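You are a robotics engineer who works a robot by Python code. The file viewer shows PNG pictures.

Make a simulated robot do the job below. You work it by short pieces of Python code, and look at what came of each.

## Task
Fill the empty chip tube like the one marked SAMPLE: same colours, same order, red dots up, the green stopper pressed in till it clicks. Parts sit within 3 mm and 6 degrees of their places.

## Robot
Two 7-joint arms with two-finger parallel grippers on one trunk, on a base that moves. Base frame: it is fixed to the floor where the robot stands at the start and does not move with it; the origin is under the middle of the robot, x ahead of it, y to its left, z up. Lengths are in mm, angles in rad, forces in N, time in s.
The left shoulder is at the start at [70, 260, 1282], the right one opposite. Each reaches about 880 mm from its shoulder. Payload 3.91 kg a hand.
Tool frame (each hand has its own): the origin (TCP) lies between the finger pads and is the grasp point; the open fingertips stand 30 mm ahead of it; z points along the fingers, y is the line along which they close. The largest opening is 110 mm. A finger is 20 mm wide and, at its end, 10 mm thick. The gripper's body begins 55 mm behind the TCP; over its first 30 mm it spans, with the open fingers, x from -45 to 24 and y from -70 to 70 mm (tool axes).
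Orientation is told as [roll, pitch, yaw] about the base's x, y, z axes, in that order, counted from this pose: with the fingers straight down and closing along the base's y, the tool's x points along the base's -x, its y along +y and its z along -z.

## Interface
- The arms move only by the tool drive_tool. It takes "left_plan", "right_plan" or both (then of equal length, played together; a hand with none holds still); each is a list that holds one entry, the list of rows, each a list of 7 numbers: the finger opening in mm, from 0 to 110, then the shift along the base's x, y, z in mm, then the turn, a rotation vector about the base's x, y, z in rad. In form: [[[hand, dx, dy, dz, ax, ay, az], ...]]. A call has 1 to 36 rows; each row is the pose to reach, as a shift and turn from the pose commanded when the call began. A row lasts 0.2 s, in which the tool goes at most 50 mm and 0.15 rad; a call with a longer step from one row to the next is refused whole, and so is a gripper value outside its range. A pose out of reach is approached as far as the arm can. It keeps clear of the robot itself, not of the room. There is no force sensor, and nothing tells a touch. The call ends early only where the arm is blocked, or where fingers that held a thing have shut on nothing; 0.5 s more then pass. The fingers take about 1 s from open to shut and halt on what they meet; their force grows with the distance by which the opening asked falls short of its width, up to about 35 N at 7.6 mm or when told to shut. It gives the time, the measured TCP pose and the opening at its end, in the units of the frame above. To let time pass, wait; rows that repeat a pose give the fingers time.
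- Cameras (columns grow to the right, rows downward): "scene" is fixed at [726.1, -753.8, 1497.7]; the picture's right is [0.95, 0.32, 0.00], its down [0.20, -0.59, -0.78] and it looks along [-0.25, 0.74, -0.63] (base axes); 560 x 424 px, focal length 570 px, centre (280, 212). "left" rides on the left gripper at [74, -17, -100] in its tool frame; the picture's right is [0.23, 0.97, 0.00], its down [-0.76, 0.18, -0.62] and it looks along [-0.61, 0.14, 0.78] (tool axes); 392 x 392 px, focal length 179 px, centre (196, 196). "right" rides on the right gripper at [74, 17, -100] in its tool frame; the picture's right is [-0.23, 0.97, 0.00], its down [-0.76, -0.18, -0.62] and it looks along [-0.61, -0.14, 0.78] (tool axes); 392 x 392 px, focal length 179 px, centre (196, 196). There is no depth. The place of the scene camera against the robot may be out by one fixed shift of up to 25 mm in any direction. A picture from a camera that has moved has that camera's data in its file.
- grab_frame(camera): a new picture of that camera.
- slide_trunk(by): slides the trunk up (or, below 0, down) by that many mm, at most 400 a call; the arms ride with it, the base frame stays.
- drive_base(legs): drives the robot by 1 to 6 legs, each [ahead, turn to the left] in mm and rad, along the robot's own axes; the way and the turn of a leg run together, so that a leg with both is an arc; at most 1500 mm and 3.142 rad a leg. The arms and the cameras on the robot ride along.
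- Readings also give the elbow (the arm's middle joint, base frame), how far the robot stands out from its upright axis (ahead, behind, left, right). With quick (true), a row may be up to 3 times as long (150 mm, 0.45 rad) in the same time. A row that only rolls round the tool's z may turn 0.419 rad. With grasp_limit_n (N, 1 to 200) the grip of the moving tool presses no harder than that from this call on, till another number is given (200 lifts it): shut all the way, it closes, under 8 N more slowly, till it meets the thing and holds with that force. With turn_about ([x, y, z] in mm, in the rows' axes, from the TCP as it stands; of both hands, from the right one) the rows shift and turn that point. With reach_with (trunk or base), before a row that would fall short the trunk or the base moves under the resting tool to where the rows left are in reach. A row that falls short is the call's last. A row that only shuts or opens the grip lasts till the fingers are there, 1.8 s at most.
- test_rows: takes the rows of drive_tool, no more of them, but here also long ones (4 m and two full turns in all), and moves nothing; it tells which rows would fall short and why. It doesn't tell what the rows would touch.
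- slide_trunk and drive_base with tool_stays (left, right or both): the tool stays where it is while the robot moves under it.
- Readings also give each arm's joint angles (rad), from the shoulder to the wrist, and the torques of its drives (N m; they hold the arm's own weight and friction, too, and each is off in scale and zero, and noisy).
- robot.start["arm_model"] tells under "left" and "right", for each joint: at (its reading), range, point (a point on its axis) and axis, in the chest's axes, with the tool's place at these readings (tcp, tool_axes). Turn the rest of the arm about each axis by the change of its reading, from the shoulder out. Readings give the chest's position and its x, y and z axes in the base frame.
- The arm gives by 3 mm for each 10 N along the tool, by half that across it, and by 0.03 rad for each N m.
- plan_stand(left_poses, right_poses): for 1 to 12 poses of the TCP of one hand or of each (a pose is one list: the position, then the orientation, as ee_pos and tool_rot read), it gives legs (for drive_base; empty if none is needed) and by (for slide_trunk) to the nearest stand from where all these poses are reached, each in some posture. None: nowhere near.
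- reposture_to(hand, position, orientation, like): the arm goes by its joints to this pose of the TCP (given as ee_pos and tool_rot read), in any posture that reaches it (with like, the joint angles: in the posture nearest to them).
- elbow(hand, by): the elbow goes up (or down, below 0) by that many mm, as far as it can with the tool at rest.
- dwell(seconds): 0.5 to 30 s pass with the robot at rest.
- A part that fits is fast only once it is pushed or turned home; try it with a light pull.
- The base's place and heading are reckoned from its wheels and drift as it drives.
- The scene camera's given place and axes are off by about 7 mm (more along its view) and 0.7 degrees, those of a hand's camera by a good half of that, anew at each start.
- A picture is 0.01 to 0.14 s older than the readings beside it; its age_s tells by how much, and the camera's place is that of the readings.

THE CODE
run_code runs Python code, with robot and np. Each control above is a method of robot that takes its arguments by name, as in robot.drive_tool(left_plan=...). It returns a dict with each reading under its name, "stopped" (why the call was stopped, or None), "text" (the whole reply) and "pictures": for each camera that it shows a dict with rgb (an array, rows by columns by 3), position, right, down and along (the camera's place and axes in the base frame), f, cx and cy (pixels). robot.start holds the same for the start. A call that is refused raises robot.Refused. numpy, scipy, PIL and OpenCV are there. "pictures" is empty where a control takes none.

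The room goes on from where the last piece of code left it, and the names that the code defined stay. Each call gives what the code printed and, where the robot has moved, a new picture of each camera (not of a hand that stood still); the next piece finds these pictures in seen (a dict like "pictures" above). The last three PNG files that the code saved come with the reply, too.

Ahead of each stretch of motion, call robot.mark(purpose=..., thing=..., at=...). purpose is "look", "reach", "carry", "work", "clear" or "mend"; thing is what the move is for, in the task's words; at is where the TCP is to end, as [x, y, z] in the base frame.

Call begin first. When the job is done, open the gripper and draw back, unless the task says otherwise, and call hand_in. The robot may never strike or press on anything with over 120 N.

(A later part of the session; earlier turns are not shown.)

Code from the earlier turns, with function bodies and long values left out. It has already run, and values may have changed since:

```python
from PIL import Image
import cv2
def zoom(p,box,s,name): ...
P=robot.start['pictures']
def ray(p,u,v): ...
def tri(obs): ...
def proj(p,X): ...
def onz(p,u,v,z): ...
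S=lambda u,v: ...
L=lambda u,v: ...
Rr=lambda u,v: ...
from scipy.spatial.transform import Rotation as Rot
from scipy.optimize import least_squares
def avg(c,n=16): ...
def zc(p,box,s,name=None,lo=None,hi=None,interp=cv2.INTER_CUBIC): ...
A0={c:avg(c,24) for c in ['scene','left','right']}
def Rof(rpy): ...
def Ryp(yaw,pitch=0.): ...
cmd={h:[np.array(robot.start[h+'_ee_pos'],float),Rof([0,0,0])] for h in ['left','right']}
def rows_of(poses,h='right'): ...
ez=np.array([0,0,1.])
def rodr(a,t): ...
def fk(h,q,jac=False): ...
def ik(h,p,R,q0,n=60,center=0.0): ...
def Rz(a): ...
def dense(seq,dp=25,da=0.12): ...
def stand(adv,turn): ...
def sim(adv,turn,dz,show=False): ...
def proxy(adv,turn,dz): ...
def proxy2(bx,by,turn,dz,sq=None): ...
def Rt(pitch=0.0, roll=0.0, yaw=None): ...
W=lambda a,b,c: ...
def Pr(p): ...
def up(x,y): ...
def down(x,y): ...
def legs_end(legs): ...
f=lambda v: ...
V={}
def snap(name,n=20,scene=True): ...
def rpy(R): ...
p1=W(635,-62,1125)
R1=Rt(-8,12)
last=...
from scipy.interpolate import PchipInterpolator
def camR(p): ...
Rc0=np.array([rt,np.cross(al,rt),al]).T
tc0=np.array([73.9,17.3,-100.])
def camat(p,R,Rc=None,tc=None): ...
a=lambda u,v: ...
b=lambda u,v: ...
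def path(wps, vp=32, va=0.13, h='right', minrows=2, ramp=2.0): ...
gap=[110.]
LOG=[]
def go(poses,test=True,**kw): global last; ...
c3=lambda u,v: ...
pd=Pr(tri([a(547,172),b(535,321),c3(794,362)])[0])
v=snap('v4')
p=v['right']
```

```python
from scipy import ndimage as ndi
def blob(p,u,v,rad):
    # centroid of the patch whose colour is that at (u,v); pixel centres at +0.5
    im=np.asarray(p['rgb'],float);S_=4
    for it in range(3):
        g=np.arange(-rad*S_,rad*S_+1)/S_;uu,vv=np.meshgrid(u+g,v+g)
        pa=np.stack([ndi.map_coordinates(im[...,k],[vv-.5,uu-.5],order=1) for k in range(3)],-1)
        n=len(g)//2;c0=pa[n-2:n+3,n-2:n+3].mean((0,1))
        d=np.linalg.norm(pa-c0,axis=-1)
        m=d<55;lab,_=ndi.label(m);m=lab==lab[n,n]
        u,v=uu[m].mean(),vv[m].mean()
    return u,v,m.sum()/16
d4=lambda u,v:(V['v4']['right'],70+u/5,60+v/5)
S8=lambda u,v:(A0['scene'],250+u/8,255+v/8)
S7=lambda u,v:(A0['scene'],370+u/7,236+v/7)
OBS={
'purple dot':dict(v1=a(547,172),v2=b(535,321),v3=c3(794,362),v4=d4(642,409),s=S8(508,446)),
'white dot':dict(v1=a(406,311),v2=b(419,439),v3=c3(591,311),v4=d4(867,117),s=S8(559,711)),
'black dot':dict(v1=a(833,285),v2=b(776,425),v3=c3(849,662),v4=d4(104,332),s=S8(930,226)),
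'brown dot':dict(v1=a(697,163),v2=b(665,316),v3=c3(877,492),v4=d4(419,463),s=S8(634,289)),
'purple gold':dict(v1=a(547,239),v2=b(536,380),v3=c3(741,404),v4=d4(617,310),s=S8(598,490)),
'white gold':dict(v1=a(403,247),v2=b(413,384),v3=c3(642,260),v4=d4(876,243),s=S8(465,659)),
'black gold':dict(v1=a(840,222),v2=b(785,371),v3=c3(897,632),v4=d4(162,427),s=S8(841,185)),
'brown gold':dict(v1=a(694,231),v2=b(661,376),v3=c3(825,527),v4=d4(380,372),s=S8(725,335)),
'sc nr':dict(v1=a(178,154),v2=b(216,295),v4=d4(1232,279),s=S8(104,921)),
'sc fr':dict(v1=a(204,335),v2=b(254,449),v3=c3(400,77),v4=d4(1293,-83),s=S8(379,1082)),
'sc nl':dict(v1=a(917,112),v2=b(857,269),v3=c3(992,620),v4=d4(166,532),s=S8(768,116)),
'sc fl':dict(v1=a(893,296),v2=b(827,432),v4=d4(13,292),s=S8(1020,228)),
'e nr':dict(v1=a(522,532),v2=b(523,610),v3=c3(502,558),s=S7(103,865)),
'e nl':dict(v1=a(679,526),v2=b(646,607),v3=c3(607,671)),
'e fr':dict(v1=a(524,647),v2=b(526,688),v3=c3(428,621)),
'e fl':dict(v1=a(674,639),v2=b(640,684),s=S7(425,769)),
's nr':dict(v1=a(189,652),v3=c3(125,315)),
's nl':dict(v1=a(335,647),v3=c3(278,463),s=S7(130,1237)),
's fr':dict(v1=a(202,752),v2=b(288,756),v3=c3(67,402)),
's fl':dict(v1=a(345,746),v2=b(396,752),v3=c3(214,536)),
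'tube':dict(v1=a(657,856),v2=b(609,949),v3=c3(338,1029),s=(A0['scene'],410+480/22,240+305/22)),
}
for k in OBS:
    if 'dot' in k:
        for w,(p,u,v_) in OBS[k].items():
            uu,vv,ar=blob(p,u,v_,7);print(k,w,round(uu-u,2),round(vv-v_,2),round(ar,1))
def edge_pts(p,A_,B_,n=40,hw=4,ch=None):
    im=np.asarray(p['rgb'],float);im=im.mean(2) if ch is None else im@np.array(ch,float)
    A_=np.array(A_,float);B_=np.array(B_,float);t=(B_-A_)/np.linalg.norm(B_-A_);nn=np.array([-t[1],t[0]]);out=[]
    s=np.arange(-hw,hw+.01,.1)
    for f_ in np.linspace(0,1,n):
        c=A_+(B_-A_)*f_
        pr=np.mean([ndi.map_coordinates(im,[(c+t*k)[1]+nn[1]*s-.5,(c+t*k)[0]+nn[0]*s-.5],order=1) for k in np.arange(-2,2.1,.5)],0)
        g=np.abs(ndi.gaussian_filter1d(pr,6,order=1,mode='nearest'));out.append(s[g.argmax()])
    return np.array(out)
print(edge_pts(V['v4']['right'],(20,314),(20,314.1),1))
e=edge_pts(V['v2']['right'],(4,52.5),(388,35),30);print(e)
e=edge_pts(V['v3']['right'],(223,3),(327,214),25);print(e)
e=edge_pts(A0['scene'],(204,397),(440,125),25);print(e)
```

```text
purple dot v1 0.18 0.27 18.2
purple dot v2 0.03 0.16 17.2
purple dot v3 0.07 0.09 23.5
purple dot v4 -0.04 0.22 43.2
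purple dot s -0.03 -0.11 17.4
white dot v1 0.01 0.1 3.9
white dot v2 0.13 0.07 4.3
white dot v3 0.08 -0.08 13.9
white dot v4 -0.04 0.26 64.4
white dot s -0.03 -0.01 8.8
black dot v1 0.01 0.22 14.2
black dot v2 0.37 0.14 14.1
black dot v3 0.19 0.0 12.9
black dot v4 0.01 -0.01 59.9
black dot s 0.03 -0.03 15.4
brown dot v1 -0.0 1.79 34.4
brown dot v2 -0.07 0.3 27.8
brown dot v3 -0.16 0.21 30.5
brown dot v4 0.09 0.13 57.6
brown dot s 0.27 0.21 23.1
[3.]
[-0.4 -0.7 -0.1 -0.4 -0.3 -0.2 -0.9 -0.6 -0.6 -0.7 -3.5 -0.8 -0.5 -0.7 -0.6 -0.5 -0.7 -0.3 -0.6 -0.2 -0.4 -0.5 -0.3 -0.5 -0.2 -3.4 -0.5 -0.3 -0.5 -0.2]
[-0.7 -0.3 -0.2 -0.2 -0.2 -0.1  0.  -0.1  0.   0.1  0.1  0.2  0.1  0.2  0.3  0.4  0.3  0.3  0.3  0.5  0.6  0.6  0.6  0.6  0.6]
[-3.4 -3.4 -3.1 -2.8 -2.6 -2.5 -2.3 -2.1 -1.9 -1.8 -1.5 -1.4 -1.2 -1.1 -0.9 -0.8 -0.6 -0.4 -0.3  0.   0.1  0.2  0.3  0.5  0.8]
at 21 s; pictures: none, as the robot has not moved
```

```python
for k in OBS:
    if 'dot' in k and 'brown' not in k:
        for w,(p,u,v_) in list(OBS[k].items()):
            uu,vv,ar=blob(p,u,v_,7);OBS[k][w]=(p,(u+uu)/2,(vv+v_)/2)
def toolpose(name):
    v=V[name];p=v['right'];R=camR(p)@Rc0.T;t=p['position']-R@tc0
    return t,R
V['v2']['cmd']=(p1,R1);V['v3']['cmd']=LOG[0][:2];V['v4']['cmd']=LOG[1][:2]
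for n_ in V:
    t,R=toolpose(n_);rd=V[n_]['read']
    print(n_,'cam-read',Pr(t-np.array(rd['right_ee_pos'])),Pr(Rot.from_matrix(R@Rof(rd['right_tool_rot']).T).as_rotvec())*1e3,end=' ')
    if 'cmd' in V[n_]: print('cam-cmd',Pr(t-V[n_]['cmd'][0]),Pr(Rot.from_matrix(R@V[n_]['cmd'][1].T).as_rotvec())*1e3)
    else: print()
rv=lambda w:Rot.from_rotvec(w).as_matrix()
SC0=(np.array(P['scene']['position']),camR(P['scene']))
def mkcam(t,M,f,cx,cy): return dict(position=t,right=M[:,0],down=M[:,1],along=M[:,2],f=f,cx=cx,cy=cy)
def prior_pose(n_):
    t,R=toolpose(n_)
    if 'cmd' in V[n_]:
        pc,Rcm=V[n_]['cmd'];return (t+pc)/2,rv(Rot.from_matrix(Rcm@R.T).as_rotvec()*.3)@R
    return t,R
def BA(verbose=True):
    names=sorted({w for o in OBS.values() for w in o if w!='s'});ks=list(OBS)
    pp={n_:prior_pose(n_) for n_ in names}
    X0=np.array([tri([o for w,o in OBS[k].items() if w!='s'])[0] for k in ks])
    def unpack(x):
        tc=tc0+x[:3];Rc=rv(x[3:6]/1e3)@Rc0
        cams={'s':mkcam(SC0[0]+x[6:9],rv(x[9:12]/1e3)@SC0[1],569.9,280,212)};tp={}
        for i,n_ in enumerate(names):
            d=x[12+6*i:18+6*i];tp[n_]=(pp[n_][0]+d[:3],rv(d[3:]/1e3)@pp[n_][1]);cams[n_]=camat(*tp[n_],Rc,tc)
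        return tc,Rc,cams,tp,X0+x[12+6*len(names):].reshape(-1,3)
    def res(x):
        tc,Rc,cams,tp,X=unpack(x);r=[x[:3]/3,x[3:6]/7,x[6:9]/20,x[9:12]/15]
        for i,n_ in enumerate(names):
            d=x[12+6*i:18+6*i];s_=2 if n_=='v1' else 1;r+=[d[:3]/.5/s_,d[3:]/1.2/s_]
        for k,Xk in zip(ks,X):
            sg=.15 if ('dot' in k or 'gold' in k) else .35
            for w,(p,u,v_) in OBS[k].items(): r.append((proj(cams[w],Xk)-[u,v_])/sg)
        z=np.array([Xk[2] for k,Xk in zip(ks,X) if 'dot' in k or 'gold' in k]);r.append((z-z.mean())/.2)
        z=np.array([Xk[2] for k,Xk in zip(ks,X) if k.startswith('sc')]);r.append((z-z.mean())/.2)
        z=np.array([Xk[2] for k,Xk in zip(ks,X) if k[:2] in('e ','s ')]);r.append((z-z.mean())/.2)
        return np.concatenate(r)
    s=least_squares(res,np.zeros(12+6*len(names)+3*len(ks)),loss='soft_l1',f_scale=2)
    sd=np.sqrt(np.diag(np.linalg.inv(s.jac.T@s.jac)))
    tc,Rc,cams,tp,X=unpack(s.x)
    if verbose:
        print('chi2',(s.fun**2).sum(),len(s.fun)-len(s.x));print('hand cam',s.x[:6],sd[:6]);print('scene',s.x[6:12],sd[6:12])
        for i,n_ in enumerate(names):print(n_,s.x[12+6*i:18+6*i])
        for k,Xk,q in zip(ks,X,sd[12+6*len(names):].reshape(-1,3)):print(k,Pr(Xk),q)
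    return dict(tc=tc,Rc=Rc,cams=cams,tp=tp,X=dict(zip(ks,X)))
B=BA()
def boxedges(c,h,R=np.eye(3)):
    E=[]
    for ax in range(3):
        o=[i for i in range(3) if i!=ax]
        for s1 in(-1,1):
            for s2 in(-1,1):
                a_=np.zeros(3);a_[o[0]]=s1;a_[o[1]]=s2;b_=a_.copy();a_[ax]=-1;b_[ax]=1
                E.append((c+R@(a_*h),c+R@(b_*h)))
    return E
def overlay(p,cam,E,box,s,name,lo=None,hi=None,col=(255,0,0)):
    im=np.ascontiguousarray(zc(p,box,s,None,lo,hi))
    for a_,b_ in E:
        u=(proj(cam,np.array([a_,b_]))-box[:2])*s-.5
        cv2.line(im,tuple(int(k) for k in u[0]*16),tuple(int(k) for k in u[1]*16),col,1,cv2.LINE_AA,4)
    Image.fromarray(im).save(name)
def fingers(t,R,g): return sum([boxedges(t+R@np.array([0,s_*(g/2+5),10]),np.array([10,5,20]),R) for s_ in(-1,1)],[])
overlay(V['v4']['right'],B['cams']['v4'],fingers(*B['tp']['v4'],29.7),(135,135,265,235),9,'a.png')
overlay(V['v4']['scene'],B['cams']['s'],fingers(*B['tp']['v4'],29.7),(285,245,345,310),16,'b.png')
overlay(V['v2']['right'],B['cams']['v2'],fingers(*B['tp']['v2'],110),(70,125,340,250),5,'c.png')
```

```text
v1 cam-read [-0.73  1.89  0.87] [ 0.12  0.67 -0.6 ] 
v2 cam-read [-1.12  0.33  0.82] [0.63 0.24 0.62] cam-cmd [-0.33  1.2   0.72] [2.65 1.24 1.29]
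v3 cam-read [-1.69  1.71 -0.31] [1.15 1.09 2.33] cam-cmd [-1.03  0.79 -0.81] [ 2.97 -0.09  2.91]
v4 cam-read [-0.91  0.85  0.15] [1.31 1.68 1.57] cam-cmd [-1.56  0.78  0.95] [1.31 1.68 0.78]
chi2 63.714463268800145 129
hand cam [-2.27 -1.65  1.17 -0.05 -2.06  2.62] [0.86 0.73 2.88 2.04 2.56 6.07]
scene [ 17.33 -19.08 -12.64   1.55  -9.54  15.76] [4.89 2.51 3.69 2.49 4.86 6.36]
v1 [-0.47  0.19  0.03 -0.54  0.02  0.49]
v2 [ 0.25  0.17 -0.22  0.05 -0.22  0.45]
v3 [ 0.01 -0.3   0.36  0.08  0.37 -0.27]
v4 [-0.15  0.08 -0.12  0.27 -0.06 -0.35]
purple dot [645.42 -59.18 843.43] [0.46 0.43 3.04]
white dot [ 684.82 -105.67  843.52] [0.57 0.46 3.04]
black dot [683.16  35.05 843.55] [0.76 0.59 3.04]
brown dot [644.78 -12.22 843.45] [0.57 0.46 3.04]
purple gold [664.75 -59.06 843.43] [0.48 0.43 3.04]
white gold [ 665.3  -105.89  843.47] [0.54 0.45 3.04]
black gold [663.85  34.75 843.47] [0.76 0.55 3.03]
brown gold [664.32 -12.06 843.4 ] [0.57 0.47 3.04]
sc nr [ 638.17 -177.    827.27] [0.84 0.66 3.06]
sc fr [ 693.98 -176.64  827.27] [0.89 0.59 3.06]
sc nl [635.82  58.52 827.26] [0.93 0.66 3.06]
sc fl [691.46  59.05 827.23] [0.91 0.77 3.06]
e nr [767.92 -67.33 829.98] [0.78 0.87 3.1 ]
e nl [767.7   -9.04 829.99] [0.98 0.97 3.11]
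e fr [811.86 -66.64 829.99] [1.08 1.11 3.11]
e fl [811.01  -8.86 829.98] [0.9  1.21 3.11]
s nr [ 810.02 -196.15  829.99] [1.42 1.09 3.11]
s nl [ 808.65 -138.89  830.  ] [1.06 1.02 3.11]
s fr [ 852.63 -196.23  829.99] [1.55 1.27 3.11]
s fl [ 852.21 -138.29  829.99] [1.36 1.28 3.11]
tube [ 789.15  -37.91 1018.81] [1.1  1.05 3.  ]
at 21 s; pictures: a.png, b.png, c.png
```

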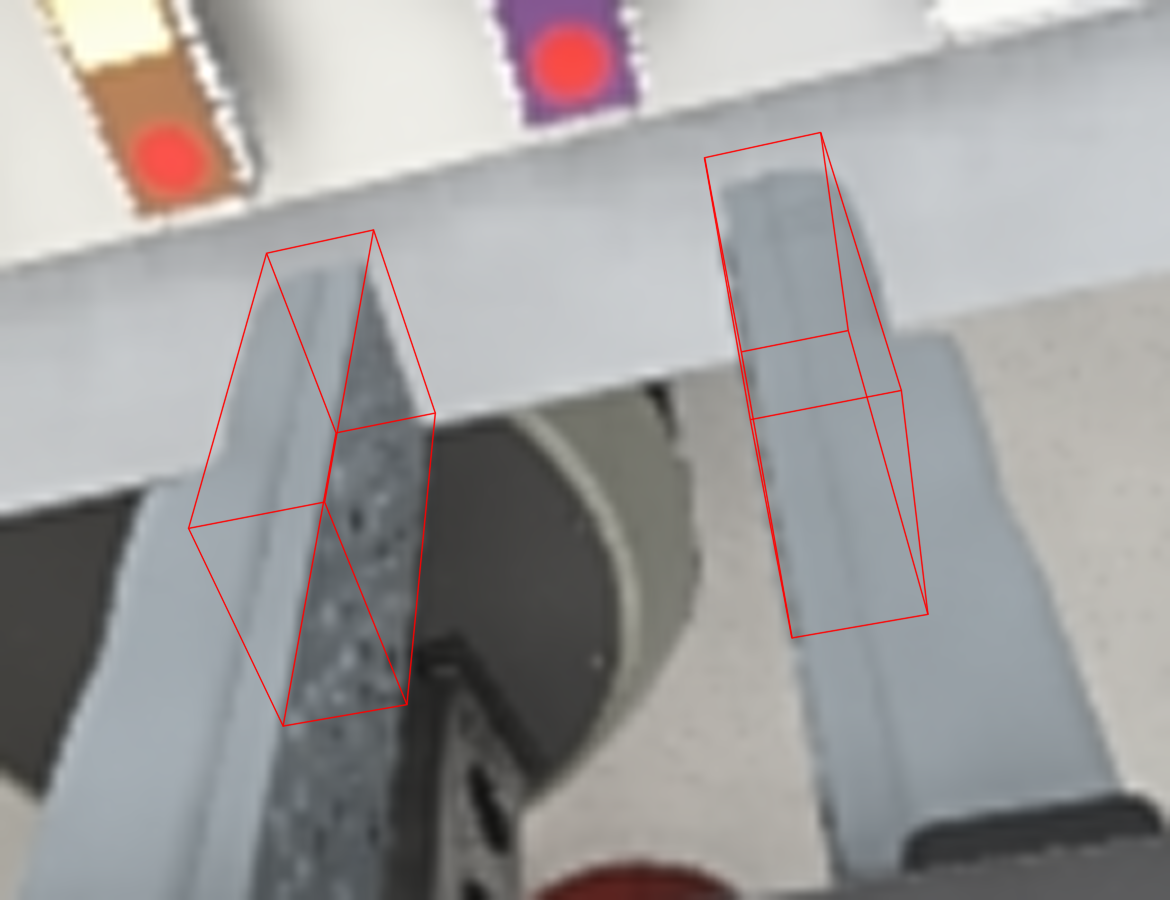

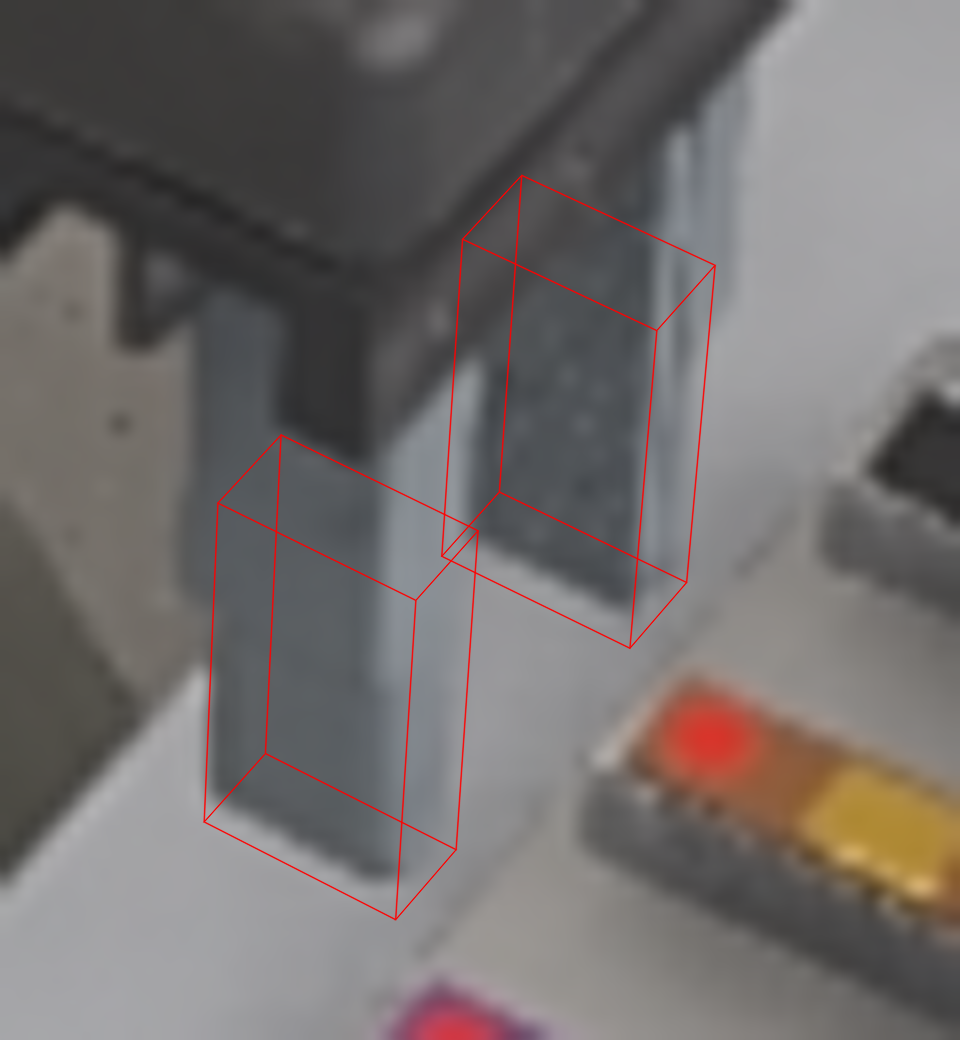

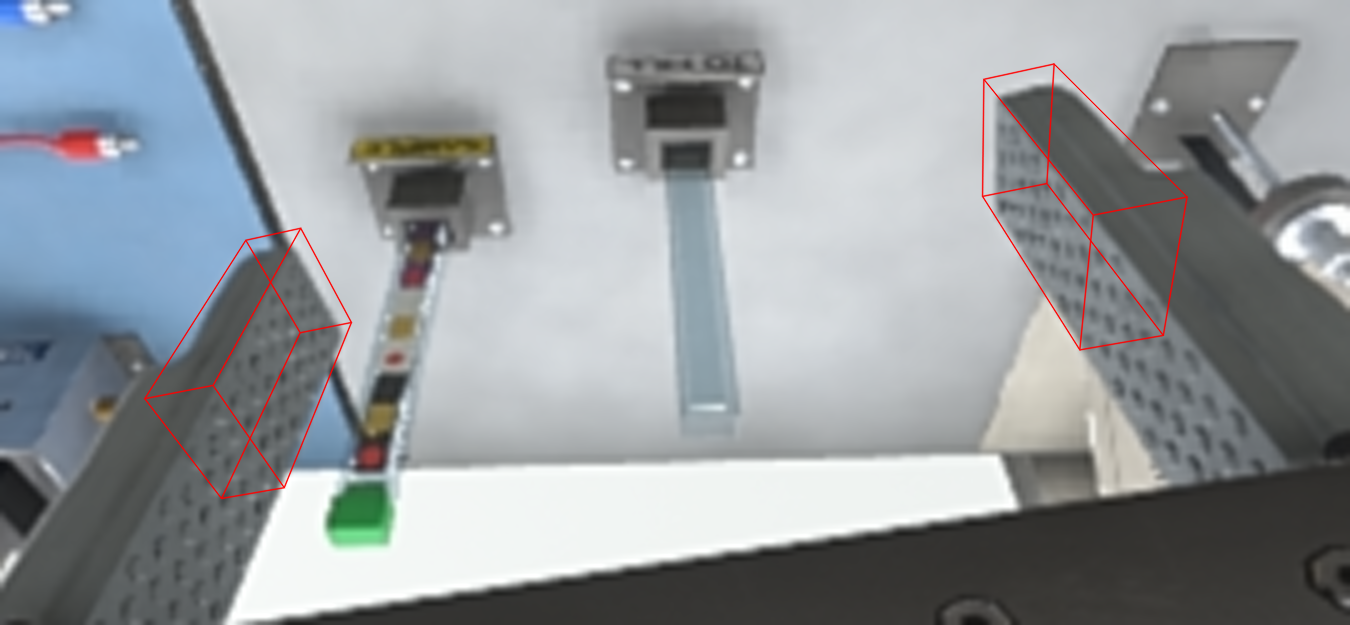

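```python
# tool-fixed observations: (view, camera, point in tool frame, u, v, sigma)
TF=[('v4','h',[10,-14.85,30],175.3,164.3,.5),('v4','h',[-10,-14.85,30],182.2,183.9,1.),('v4','h',[10,14.85,30],215.2,155.8,.5),
    ('v2','h',[10,-55,30],128,174.2,.5),('v2','h',[-10,-55,30],138.2,192.4,.5),('v2','h',[10,55,30],269.6,144.2,.5),('v2','h',[-10,55,30],269.4,167.4,.7),
    ('v4','s',[10,-14.85,30],285+628/16,245+615/16,.5)]
def BA(verbose=True,showpts=True):
    names=sorted({w for o in OBS.values() for w in o if w!='s'}|{t[0] for t in TF});ks=list(OBS)
    pp={n_:prior_pose(n_) for n_ in names}
    X0=np.array([tri([o for w,o in OBS[k].items() if w!='s'])[0] for k in ks])
    def unpack(x):
        tc=tc0+x[:3];Rc=rv(x[3:6]/1e3)@Rc0
        cams={'s':mkcam(SC0[0]+x[6:9],rv(x[9:12]/1e3)@SC0[1],569.9,280,212)};tp={}
        for i,n_ in enumerate(names):
            d=x[12+6*i:18+6*i];tp[n_]=(pp[n_][0]+d[:3],rv(d[3:]/1e3)@pp[n_][1]);cams[n_]=camat(*tp[n_],Rc,tc)
        return tc,Rc,cams,tp,X0+x[12+6*len(names):].reshape(-1,3)
    def res(x):
        tc,Rc,cams,tp,X=unpack(x);r=[x[:3]/[3,3,5],x[3:6]/7,x[6:9]/20,x[9:12]/15]
        for i,n_ in enumerate(names):
            d=x[12+6*i:18+6*i];s_=2 if n_=='v1' else 1;r+=[d[:3]/.5/s_,d[3:]/1.2/s_]
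        for k,Xk in zip(ks,X):
            sg=.15 if ('dot' in k or 'gold' in k) else .35
            for w,(p,u,v_) in OBS[k].items(): r.append((proj(cams[w],Xk)-[u,v_])/sg)
        for w,c,pt,u,v_,sg in TF: r.append((proj(cams[w if c=='h' else 's'],tp[w][0]+tp[w][1]@np.array(pt))-[u,v_])/sg)
        z=np.array([Xk[2] for k,Xk in zip(ks,X) if ('dot' in k or 'gold' in k) and not k.startswith('S')]);r.append((z-z.mean())/.2)
        z=np.array([Xk[2] for k,Xk in zip(ks,X) if k.startswith('sc')]);r.append((z-z.mean())/.2)
        z=np.array([Xk[2] for k,Xk in zip(ks,X) if k[:2] in('e ','s ')]);r.append((z-z.mean())/.2)
        return np.concatenate(r)
    s=least_squares(res,np.zeros(12+6*len(names)+3*len(ks)),loss='soft_l1',f_scale=2)
    sd=np.sqrt(np.diag(np.linalg.inv(s.jac.T@s.jac)))
    tc,Rc,cams,tp,X=unpack(s.x)
    if verbose:
        print('chi2',(s.fun**2).sum(),len(s.fun)-len(s.x));print('hand cam',s.x[:6],sd[:6]);print('scene',s.x[6:12],sd[6:12])
        for i,n_ in enumerate(names):print(n_,Pr(s.x[12+6*i:15+6*i]),Pr(s.x[15+6*i:18+6*i]),('true-cmd',Pr(tp[n_][0]-V[n_]['cmd'][0]),Pr(Rot.from_matrix(tp[n_][1]@V[n_]['cmd'][1].T).as_rotvec())*1e3) if 'cmd' in V[n_] else '')
        if showpts:
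            for k,Xk,q in zip(ks,X,sd[12+6*len(names):].reshape(-1,3)):print(k,Pr(Xk),q)
    return dict(tc=tc,Rc=Rc,cams=cams,tp=tp,X=dict(zip(ks,X)))
B=BA()
YAW=-14.42;Rw=Rz(np.radians(YAW))
E=fingers(*B['tp']['v4'],29.7)
for c in ['purple','white','brown','black']: E+=boxedges(B['X'][c+' gold']-ez*1.8,np.array([25.5,7.5,1.5]),Rw)
overlay(V['v4']['right'],B['cams']['v4'],E,(115,60,265,195),8,'a.png')
overlay(V['v4']['scene'],B['cams']['s'],E,(280,255,380,360),10,'b.png')
zc(V['v4']['right'],(75,90,170,175),12,'c.png')
```

```text
chi2 81.74832135550383 145
hand cam [-2.38 -2.05  6.85 -0.37 -1.5  -1.08] [0.42 0.46 0.43 1.7  1.96 3.6 ]
scene [ 20.14 -17.49 -18.66   1.07  -8.59  19.57] [4.01 2.2  2.41 2.45 4.68 3.93]
v1 [-0.08  0.03 -0.21] [-0.8  -0.97  0.4 ] 
v2 [ 0.07  0.25 -0.33] [ 0.11 -0.01  0.44] ('true-cmd', array([-0.09,  0.86,  0.03]), array([1.97, 0.86, 1.34]))
v3 [-0.19 -0.14  0.33] [ 0.15  0.69 -0.26] ('true-cmd', array([-0.71,  0.26, -0.08]), array([2.23, 0.63, 1.78]))
v4 [ 0.12 -0.11  0.06] [ 0.38 -0.15 -0.37] ('true-cmd', array([-0.66,  0.28,  0.54]), array([1.29, 1.03, 0.17]))
purple dot [645.81 -59.26 838.32] [0.39 0.39 0.88]
white dot [ 685.29 -105.51  838.41] [0.44 0.39 0.88]
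black dot [683.12  34.89 838.43] [0.52 0.53 0.89]
brown dot [645.   -12.4  838.33] [0.43 0.43 0.88]
purple gold [665.1  -59.07 838.32] [0.39 0.39 0.89]
white gold [ 665.82 -105.8   838.36] [0.43 0.39 0.88]
black gold [663.86  34.52 838.35] [0.52 0.52 0.89]
brown gold [664.49 -12.18 838.29] [0.43 0.44 0.89]
sc nr [ 638.99 -176.87  822.16] [0.62 0.55 0.95]
sc fr [ 694.69 -176.32  822.16] [0.62 0.53 0.95]
sc nl [635.79  58.15 822.14] [0.63 0.64 0.96]
sc fl [691.31  58.89 822.12] [0.64 0.71 0.96]
e nr [768.11 -66.95 824.81] [0.67 0.69 1.14]
e nl [767.67  -8.79 824.82] [0.85 0.78 1.15]
e fr [811.96 -66.12 824.82] [0.94 0.84 1.15]
e fl [810.92  -8.44 824.81] [0.77 0.92 1.14]
s nr [ 810.63 -195.41  824.82] [1.08 0.9  1.15]
s nl [ 809.04 -138.23  824.83] [0.81 0.77 1.14]
s fr [ 853.14 -195.32  824.82] [1.16 0.99 1.15]
s fl [ 852.5  -137.48  824.82] [1.1  0.95 1.15]
tube [ 789.32  -37.4  1013.29] [1.04 0.68 0.95]
at 21 s; pictures: a.png, b.png, c.png
```

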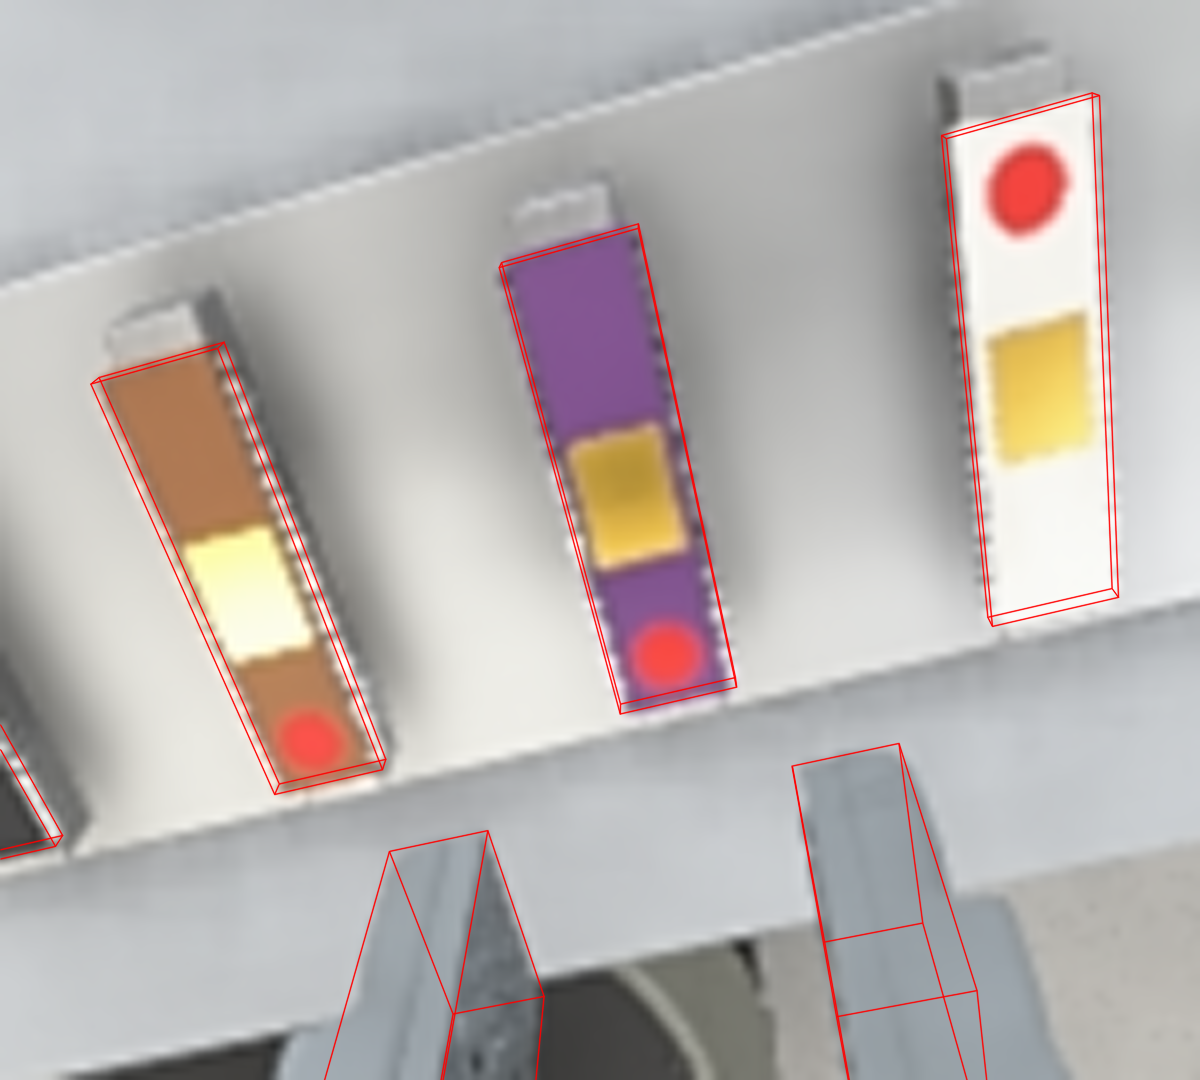

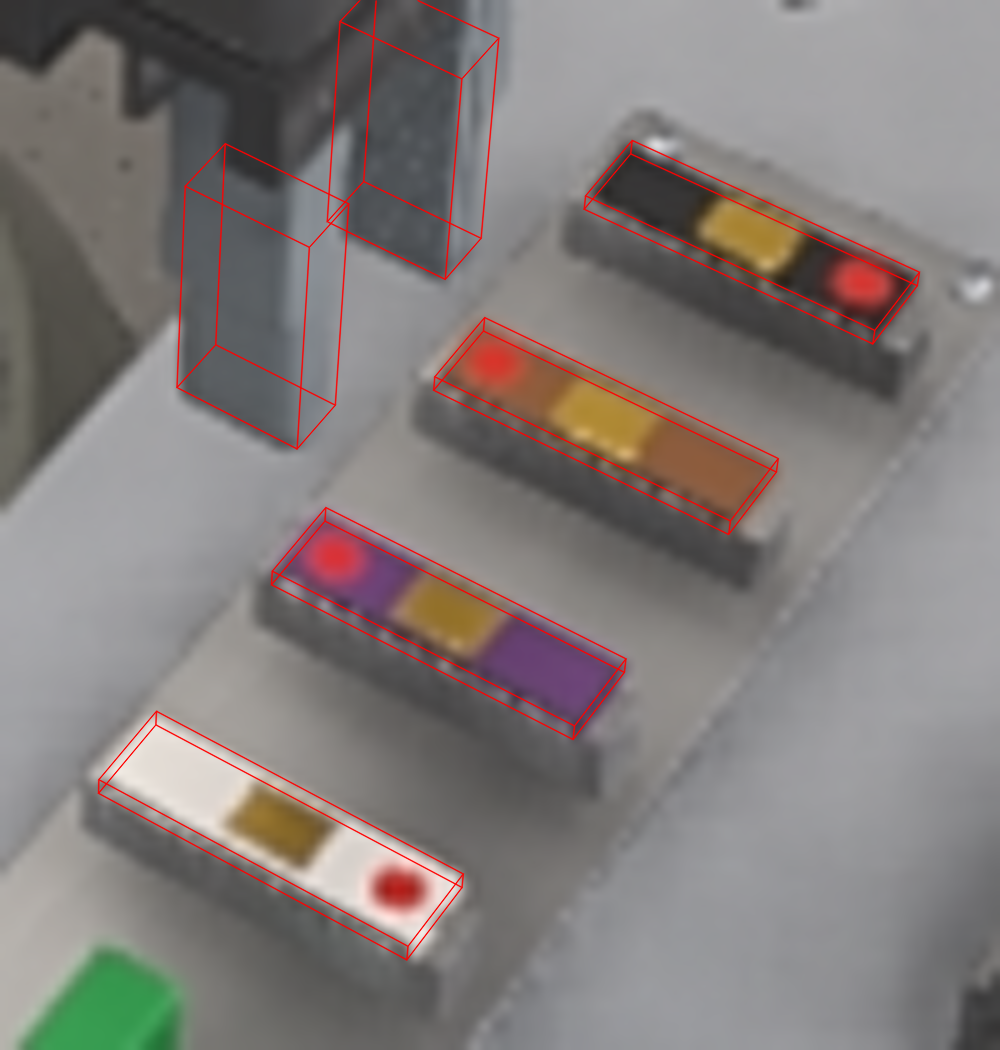

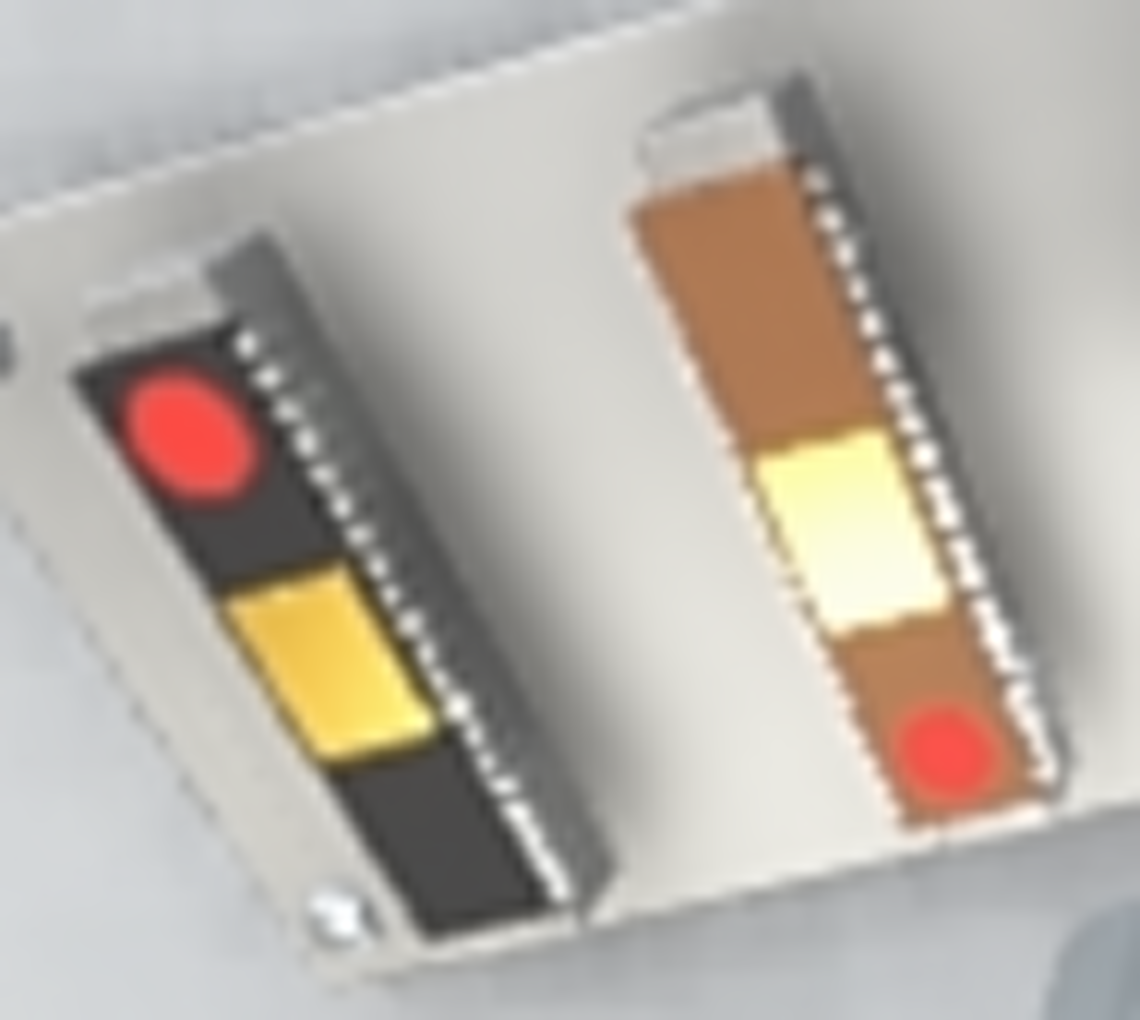

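```python
tg=W(647.0,-59.5,859.5)
robot.mark(purpose='reach',thing='purple chip',at=[float(k) for k in tg])
go(path([(26,tg,Rt(0,180,YAW))],vp=22))
def snapc(name,n=20):
    v=snap(name,n);v['cmd']=(cmd['right'][0].copy(),cmd['right'][1].copy())
    t,R=toolpose(name);print(name,'cam-cmd',Pr(t-v['cmd'][0]),Pr(Rot.from_matrix(R@v['cmd'][1].T).as_rotvec())*1e3)
    v['tp']=prior_pose(name);v['cam']=camat(*v['tp'],B['Rc'],B['tc']);return v
v=snapc('v5')
E=fingers(*v['tp'],last['right_finger_gap'])
for c in ['purple','white','brown','black']: E+=boxedges(B['X'][c+' gold']-ez*1.8,np.array([26,7,1.5]),Rw)
overlay(v['right'],v['cam'],E,(110,80,290,220),7,'a.png')
overlay(v['scene'],B['cams']['s'],E,(280,270,360,360),12,'b.png')
zc(v['right'],(20,100,170,240),8,'c.png');
```

```text
5 rows; t 22.8 stopped None cmd [647.  -59.5 859.5] err [-0.41 -1.01 -0.2 ] mrad [ 1.98  2.02 -2.92] gap 26.8 q [1.257, 0.759, -2.129, 1.349, -0.768, -0.066, -0.757] tau [18.48, 3.26, 5.35, -0.4, -0.06, -0.02, 0.04] chest [158.8, 226.0, 1401.2]
v5 cam-cmd [-0.8   1.48  0.44] [ 3.51 -0.26 -3.2 ]
at 23 s; pictures: scene, right, a.png, b.png, c.png
```

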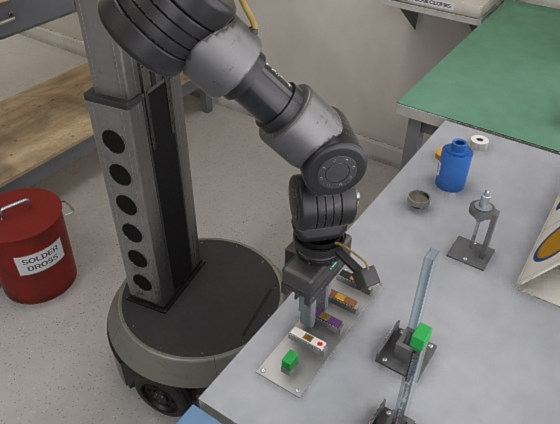

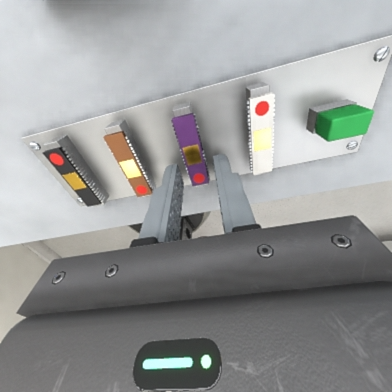

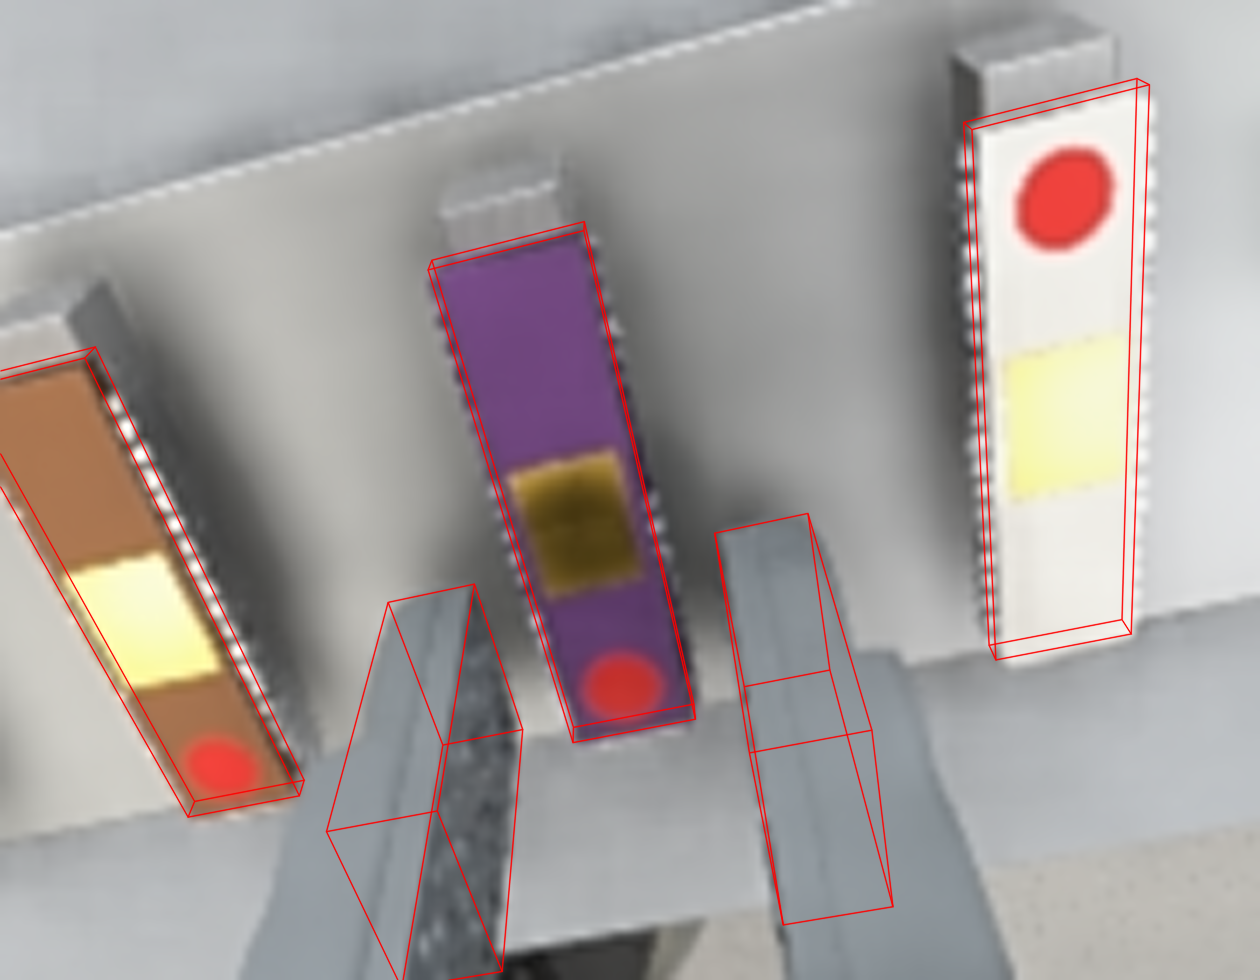

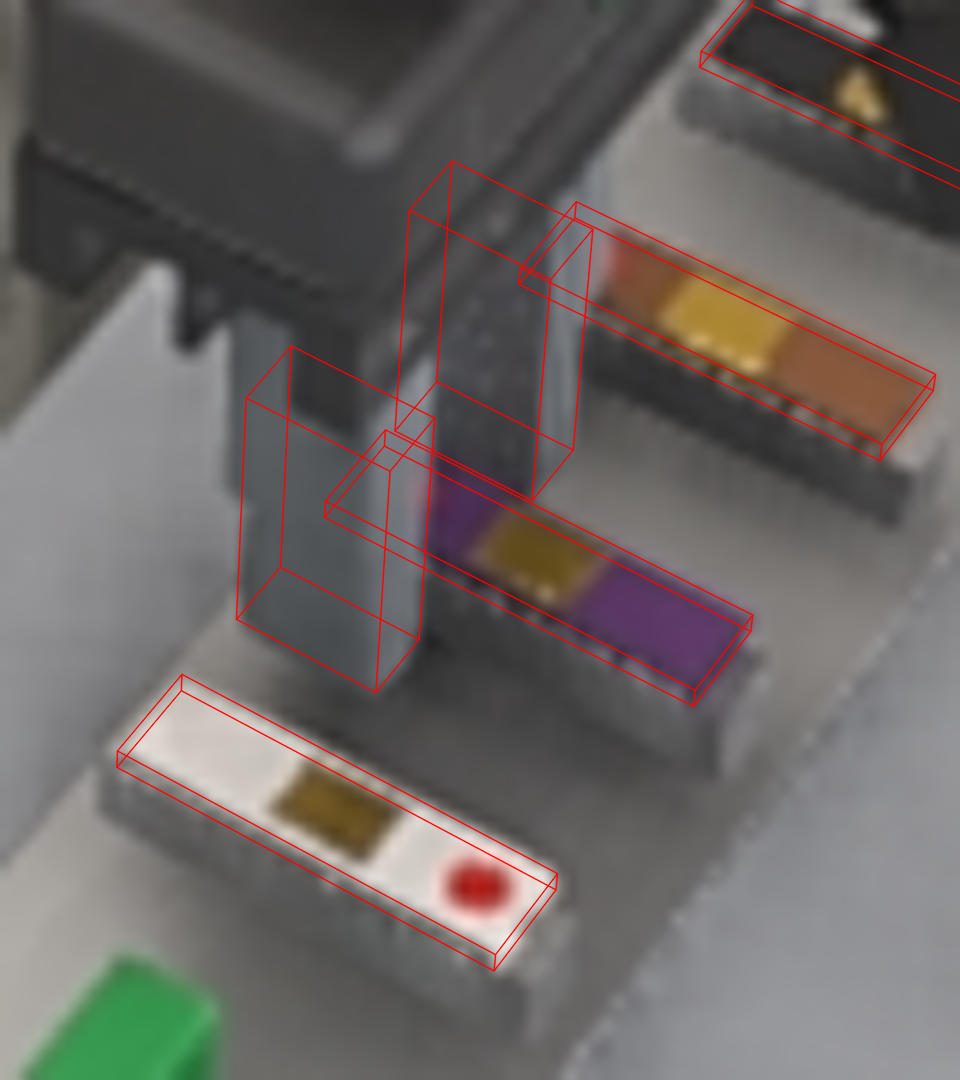

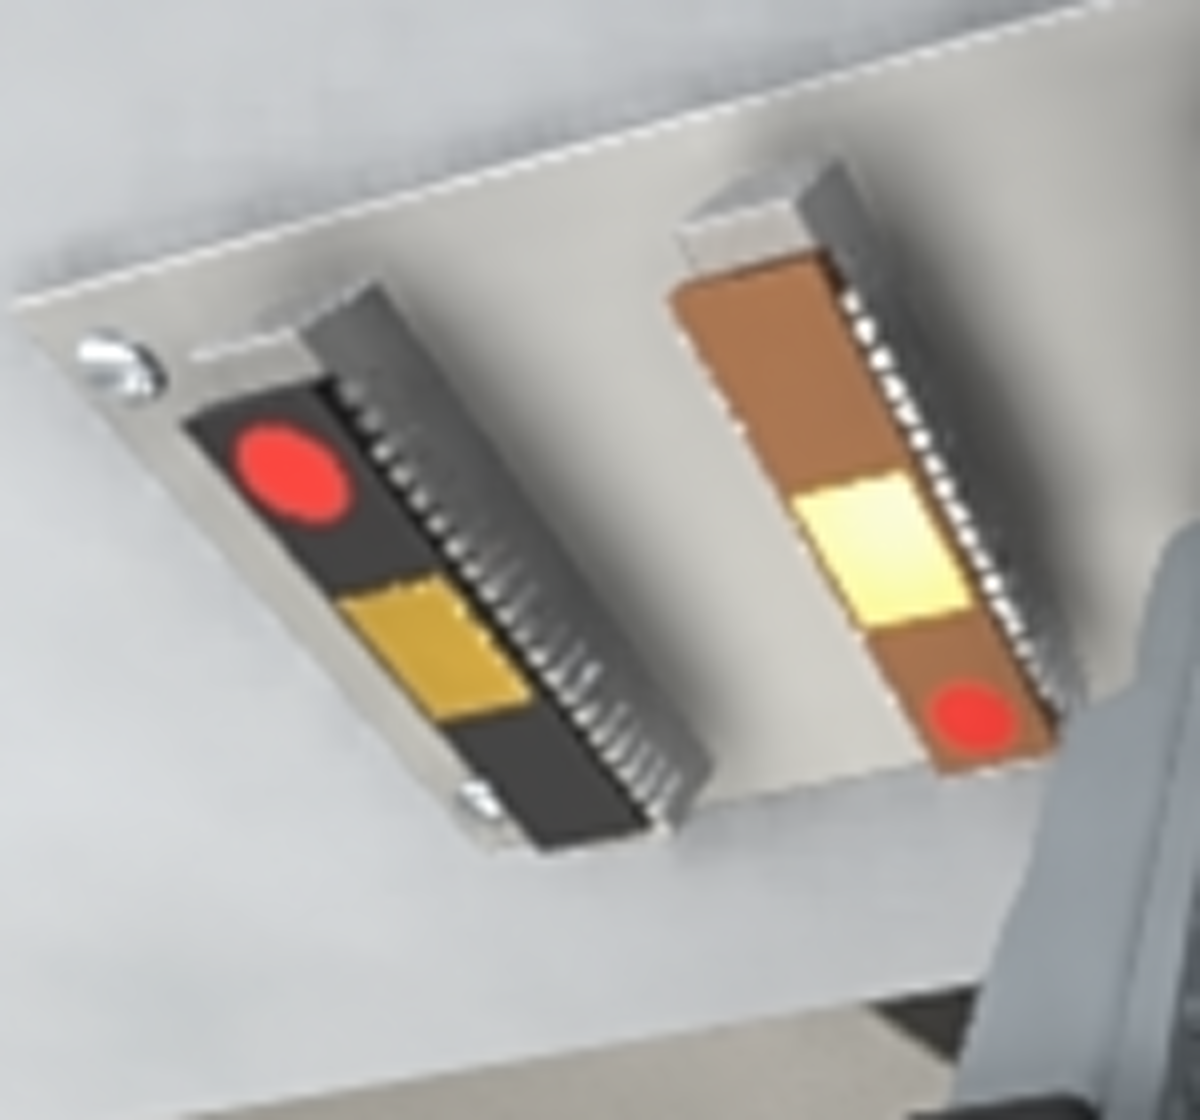

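```python
e7=lambda u,v:(V['v5']['right'],110+u/7,80+v/7)
e8=lambda u,v:(V['v5']['right'],20+u/8,100+v/8)
for k,o in {'purple dot':e7(623,686),'white dot':e7(1064,199),'black dot':e8(293,473),'brown dot':e8(973,718)}.items():
    uu,vv,ar=blob(*o,10);print(k,uu-o[1],vv-o[2]);OBS[k]['v5']=(o[0],uu,vv)
def quad(f,c):
    h=[np.r_[f(*q)[1:],1] for q in c];x=np.cross(np.cross(h[0],h[2]),np.cross(h[1],h[3]));return (f(0,0)[0],x[0]/x[2],x[1]/x[2])
OBS['purple gold']['v5']=quad(e7,[(507,473),(618,447),(644,577),(545,601)])
OBS['white gold']['v5']=quad(e7,[(1002,360),(1124,332),(1122,478),(1011,503)])
OBS['black gold']['v5']=quad(e8,[(336,599),(441,574),(536,701),(438,722)])
OBS['brown gold']['v5']=quad(e8,[(788,497),(902,469),(971,606),(868,629)])
B=BA(showpts=False)
t,R=B['tp']['v5'];print('purple in tool',R.T@(B['X']['purple dot']-t),R.T@(B['X']['purple gold']-t))
off=(R.T@(B['X']['purple dot']-t))[1]
assert abs(off)<1.2
go([(0,cmd['right'][0],cmd['right'][1])],test=False,grasp_limit_n=10)
v=snapc('v6')
E=fingers(*B['tp']['v5'],last['right_finger_gap'])
for c in ['purple','white','brown','black']: E+=boxedges(B['X'][c+' gold']-ez*1.8,np.array([26,7,1.5]),Rw)
overlay(v['right'],B['cams']['v5'],E,(110,80,290,220),7,'a.png')
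```

```text
purple dot -0.02888973059083355 0.27500731453474714
white dot 0.12436817491573038 -0.0076212922551803786
black dot -0.016246300795131674 0.11660319902682659
brown dot 0.025729602510523364 0.03304480474204752
chi2 88.75357369592153 161
hand cam [-2.31 -1.98  6.86  0.03 -1.91 -1.01] [0.41 0.44 0.41 1.57 1.89 3.58]
scene [ 19.82 -16.74 -18.85   0.85  -8.74  19.6 ] [3.94 2.   2.35 2.43 4.62 3.86]
v1 [-0.12  0.06 -0.36] [-0.7  -0.78  0.41] 
v2 [ 0.07  0.24 -0.36] [0.12 0.01 0.44] ('true-cmd', array([-0.1 ,  0.84, -0.  ]), array([1.98, 0.88, 1.34]))
v3 [-0.24 -0.15  0.36] [ 0.08  0.7  -0.26] ('true-cmd', array([-0.75,  0.24, -0.04]), array([2.16, 0.64, 1.78]))
v4 [-0.01 -0.19  0.29] [ 0.27 -0.18 -0.4 ] ('true-cmd', array([-0.79,  0.21,  0.77]), array([1.19, 1.  , 0.15]))
v5 [ 0.2   0.09 -0.18] [0.14 0.15 0.02] ('true-cmd', array([-0.2 ,  0.83,  0.03]), array([ 2.59, -0.03, -2.23]))
purple in tool [-1.03  0.74 20.73] [18.23  0.67 20.73]
1 rows; t 23.9 stopped None cmd [647.  -59.5 859.5] err [-0.14 -0.84  0.2 ] mrad [2.99 1.03 0.08] gap 15.2 q [1.257, 0.759, -2.129, 1.349, -0.768, -0.065, -0.763] tau [18.25, 3.85, 5.44, -0.96, -0.03, 0.07, 0.06] chest [158.8, 226.0, 1401.2]
v6 cam-cmd [-0.97  2.74  0.48] [2.3  0.62 0.35]
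at 24 s; pictures: scene, right, a.png
```

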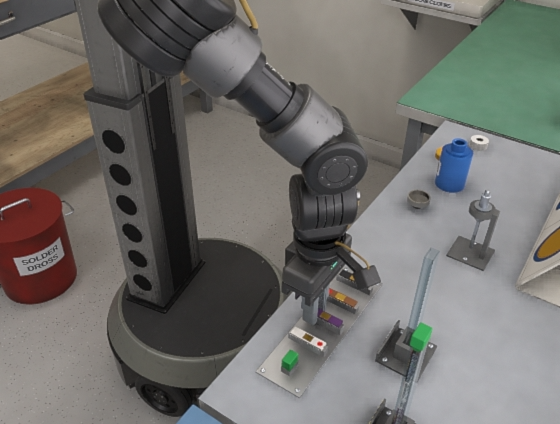

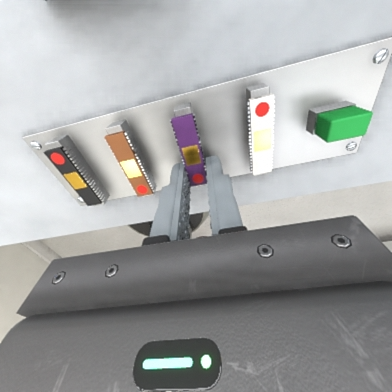

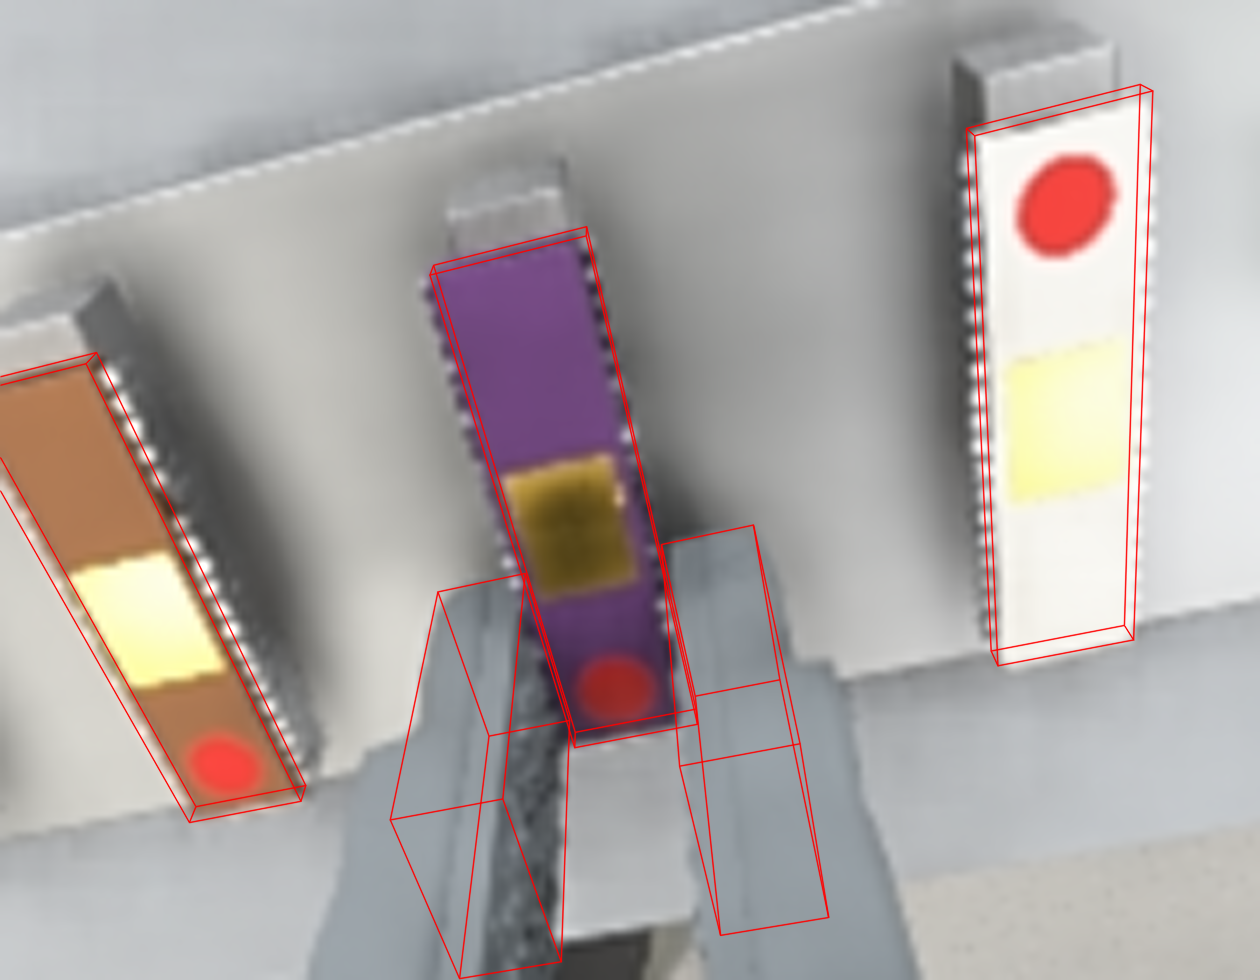

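```python
Tm=B['X']['tube']
for x,z,pi,ro in [(690,1050,-40,80),(700,1060,-45,65),(715,1070,-50,50),(725,1075,-55,40),(735,1080,-60,25)]:
    c=camat(W(x,-44,z),Rt(pi,ro,YAW),B['Rc'],B['tc']);print(x,z,pi,ro,Pr(c['position']),proj(c,Tm),proj(c,Tm-160*ez))
pre=W(764,-37.6,1068)
wp=[(0,W(647,-59.5,885),Rt(0,180,YAW)),(0,W(655,-56,985),Rt(-18,125,YAW)),(0,W(700,-46,1060),Rt(-45,65,YAW)),(0,W(745,-39,1080),Rt(-80,12,YAW)),(0,pre,Rt(-90,0,YAW)),(0,pre-42*ez,Rt(-90,0,YAW))]
print(len(path(wp)),robot.test_rows(right_plan=rows_of(path(wp)[:36]))['text'])
zc(V['v3']['right'],(110,115,200,240),9,'a.png',60,255);
zc(V['v2']['right'],(185,130,235,220),12,'b.png',60,255);
zc(V['v3']['right'],(0,70,130,190),9,'c.png');
```

```text
690 1050 -40 80 [ 609.74 -112.66 1103.66] [157.07 162.76] [228.09 101.32]
700 1060 -45 65 [ 603.52 -103.39 1094.65] [179.62 158.98] [245.52  76.83]
715 1070 -50 50 [ 606.99  -90.09 1085.63] [198.93 146.8 ] [259.93  33.81]
725 1075 -55 40 [ 611.95  -79.43 1075.43] [208.44 133.5 ] [267.45 -14.85]
735 1080 -60 25 [ 618.83  -61.55 1064.77] [210.64 115.49] [249.12 -95.09]
32 every row is in reach
at 24 s; pictures: scene, a.png, b.png, c.png
```

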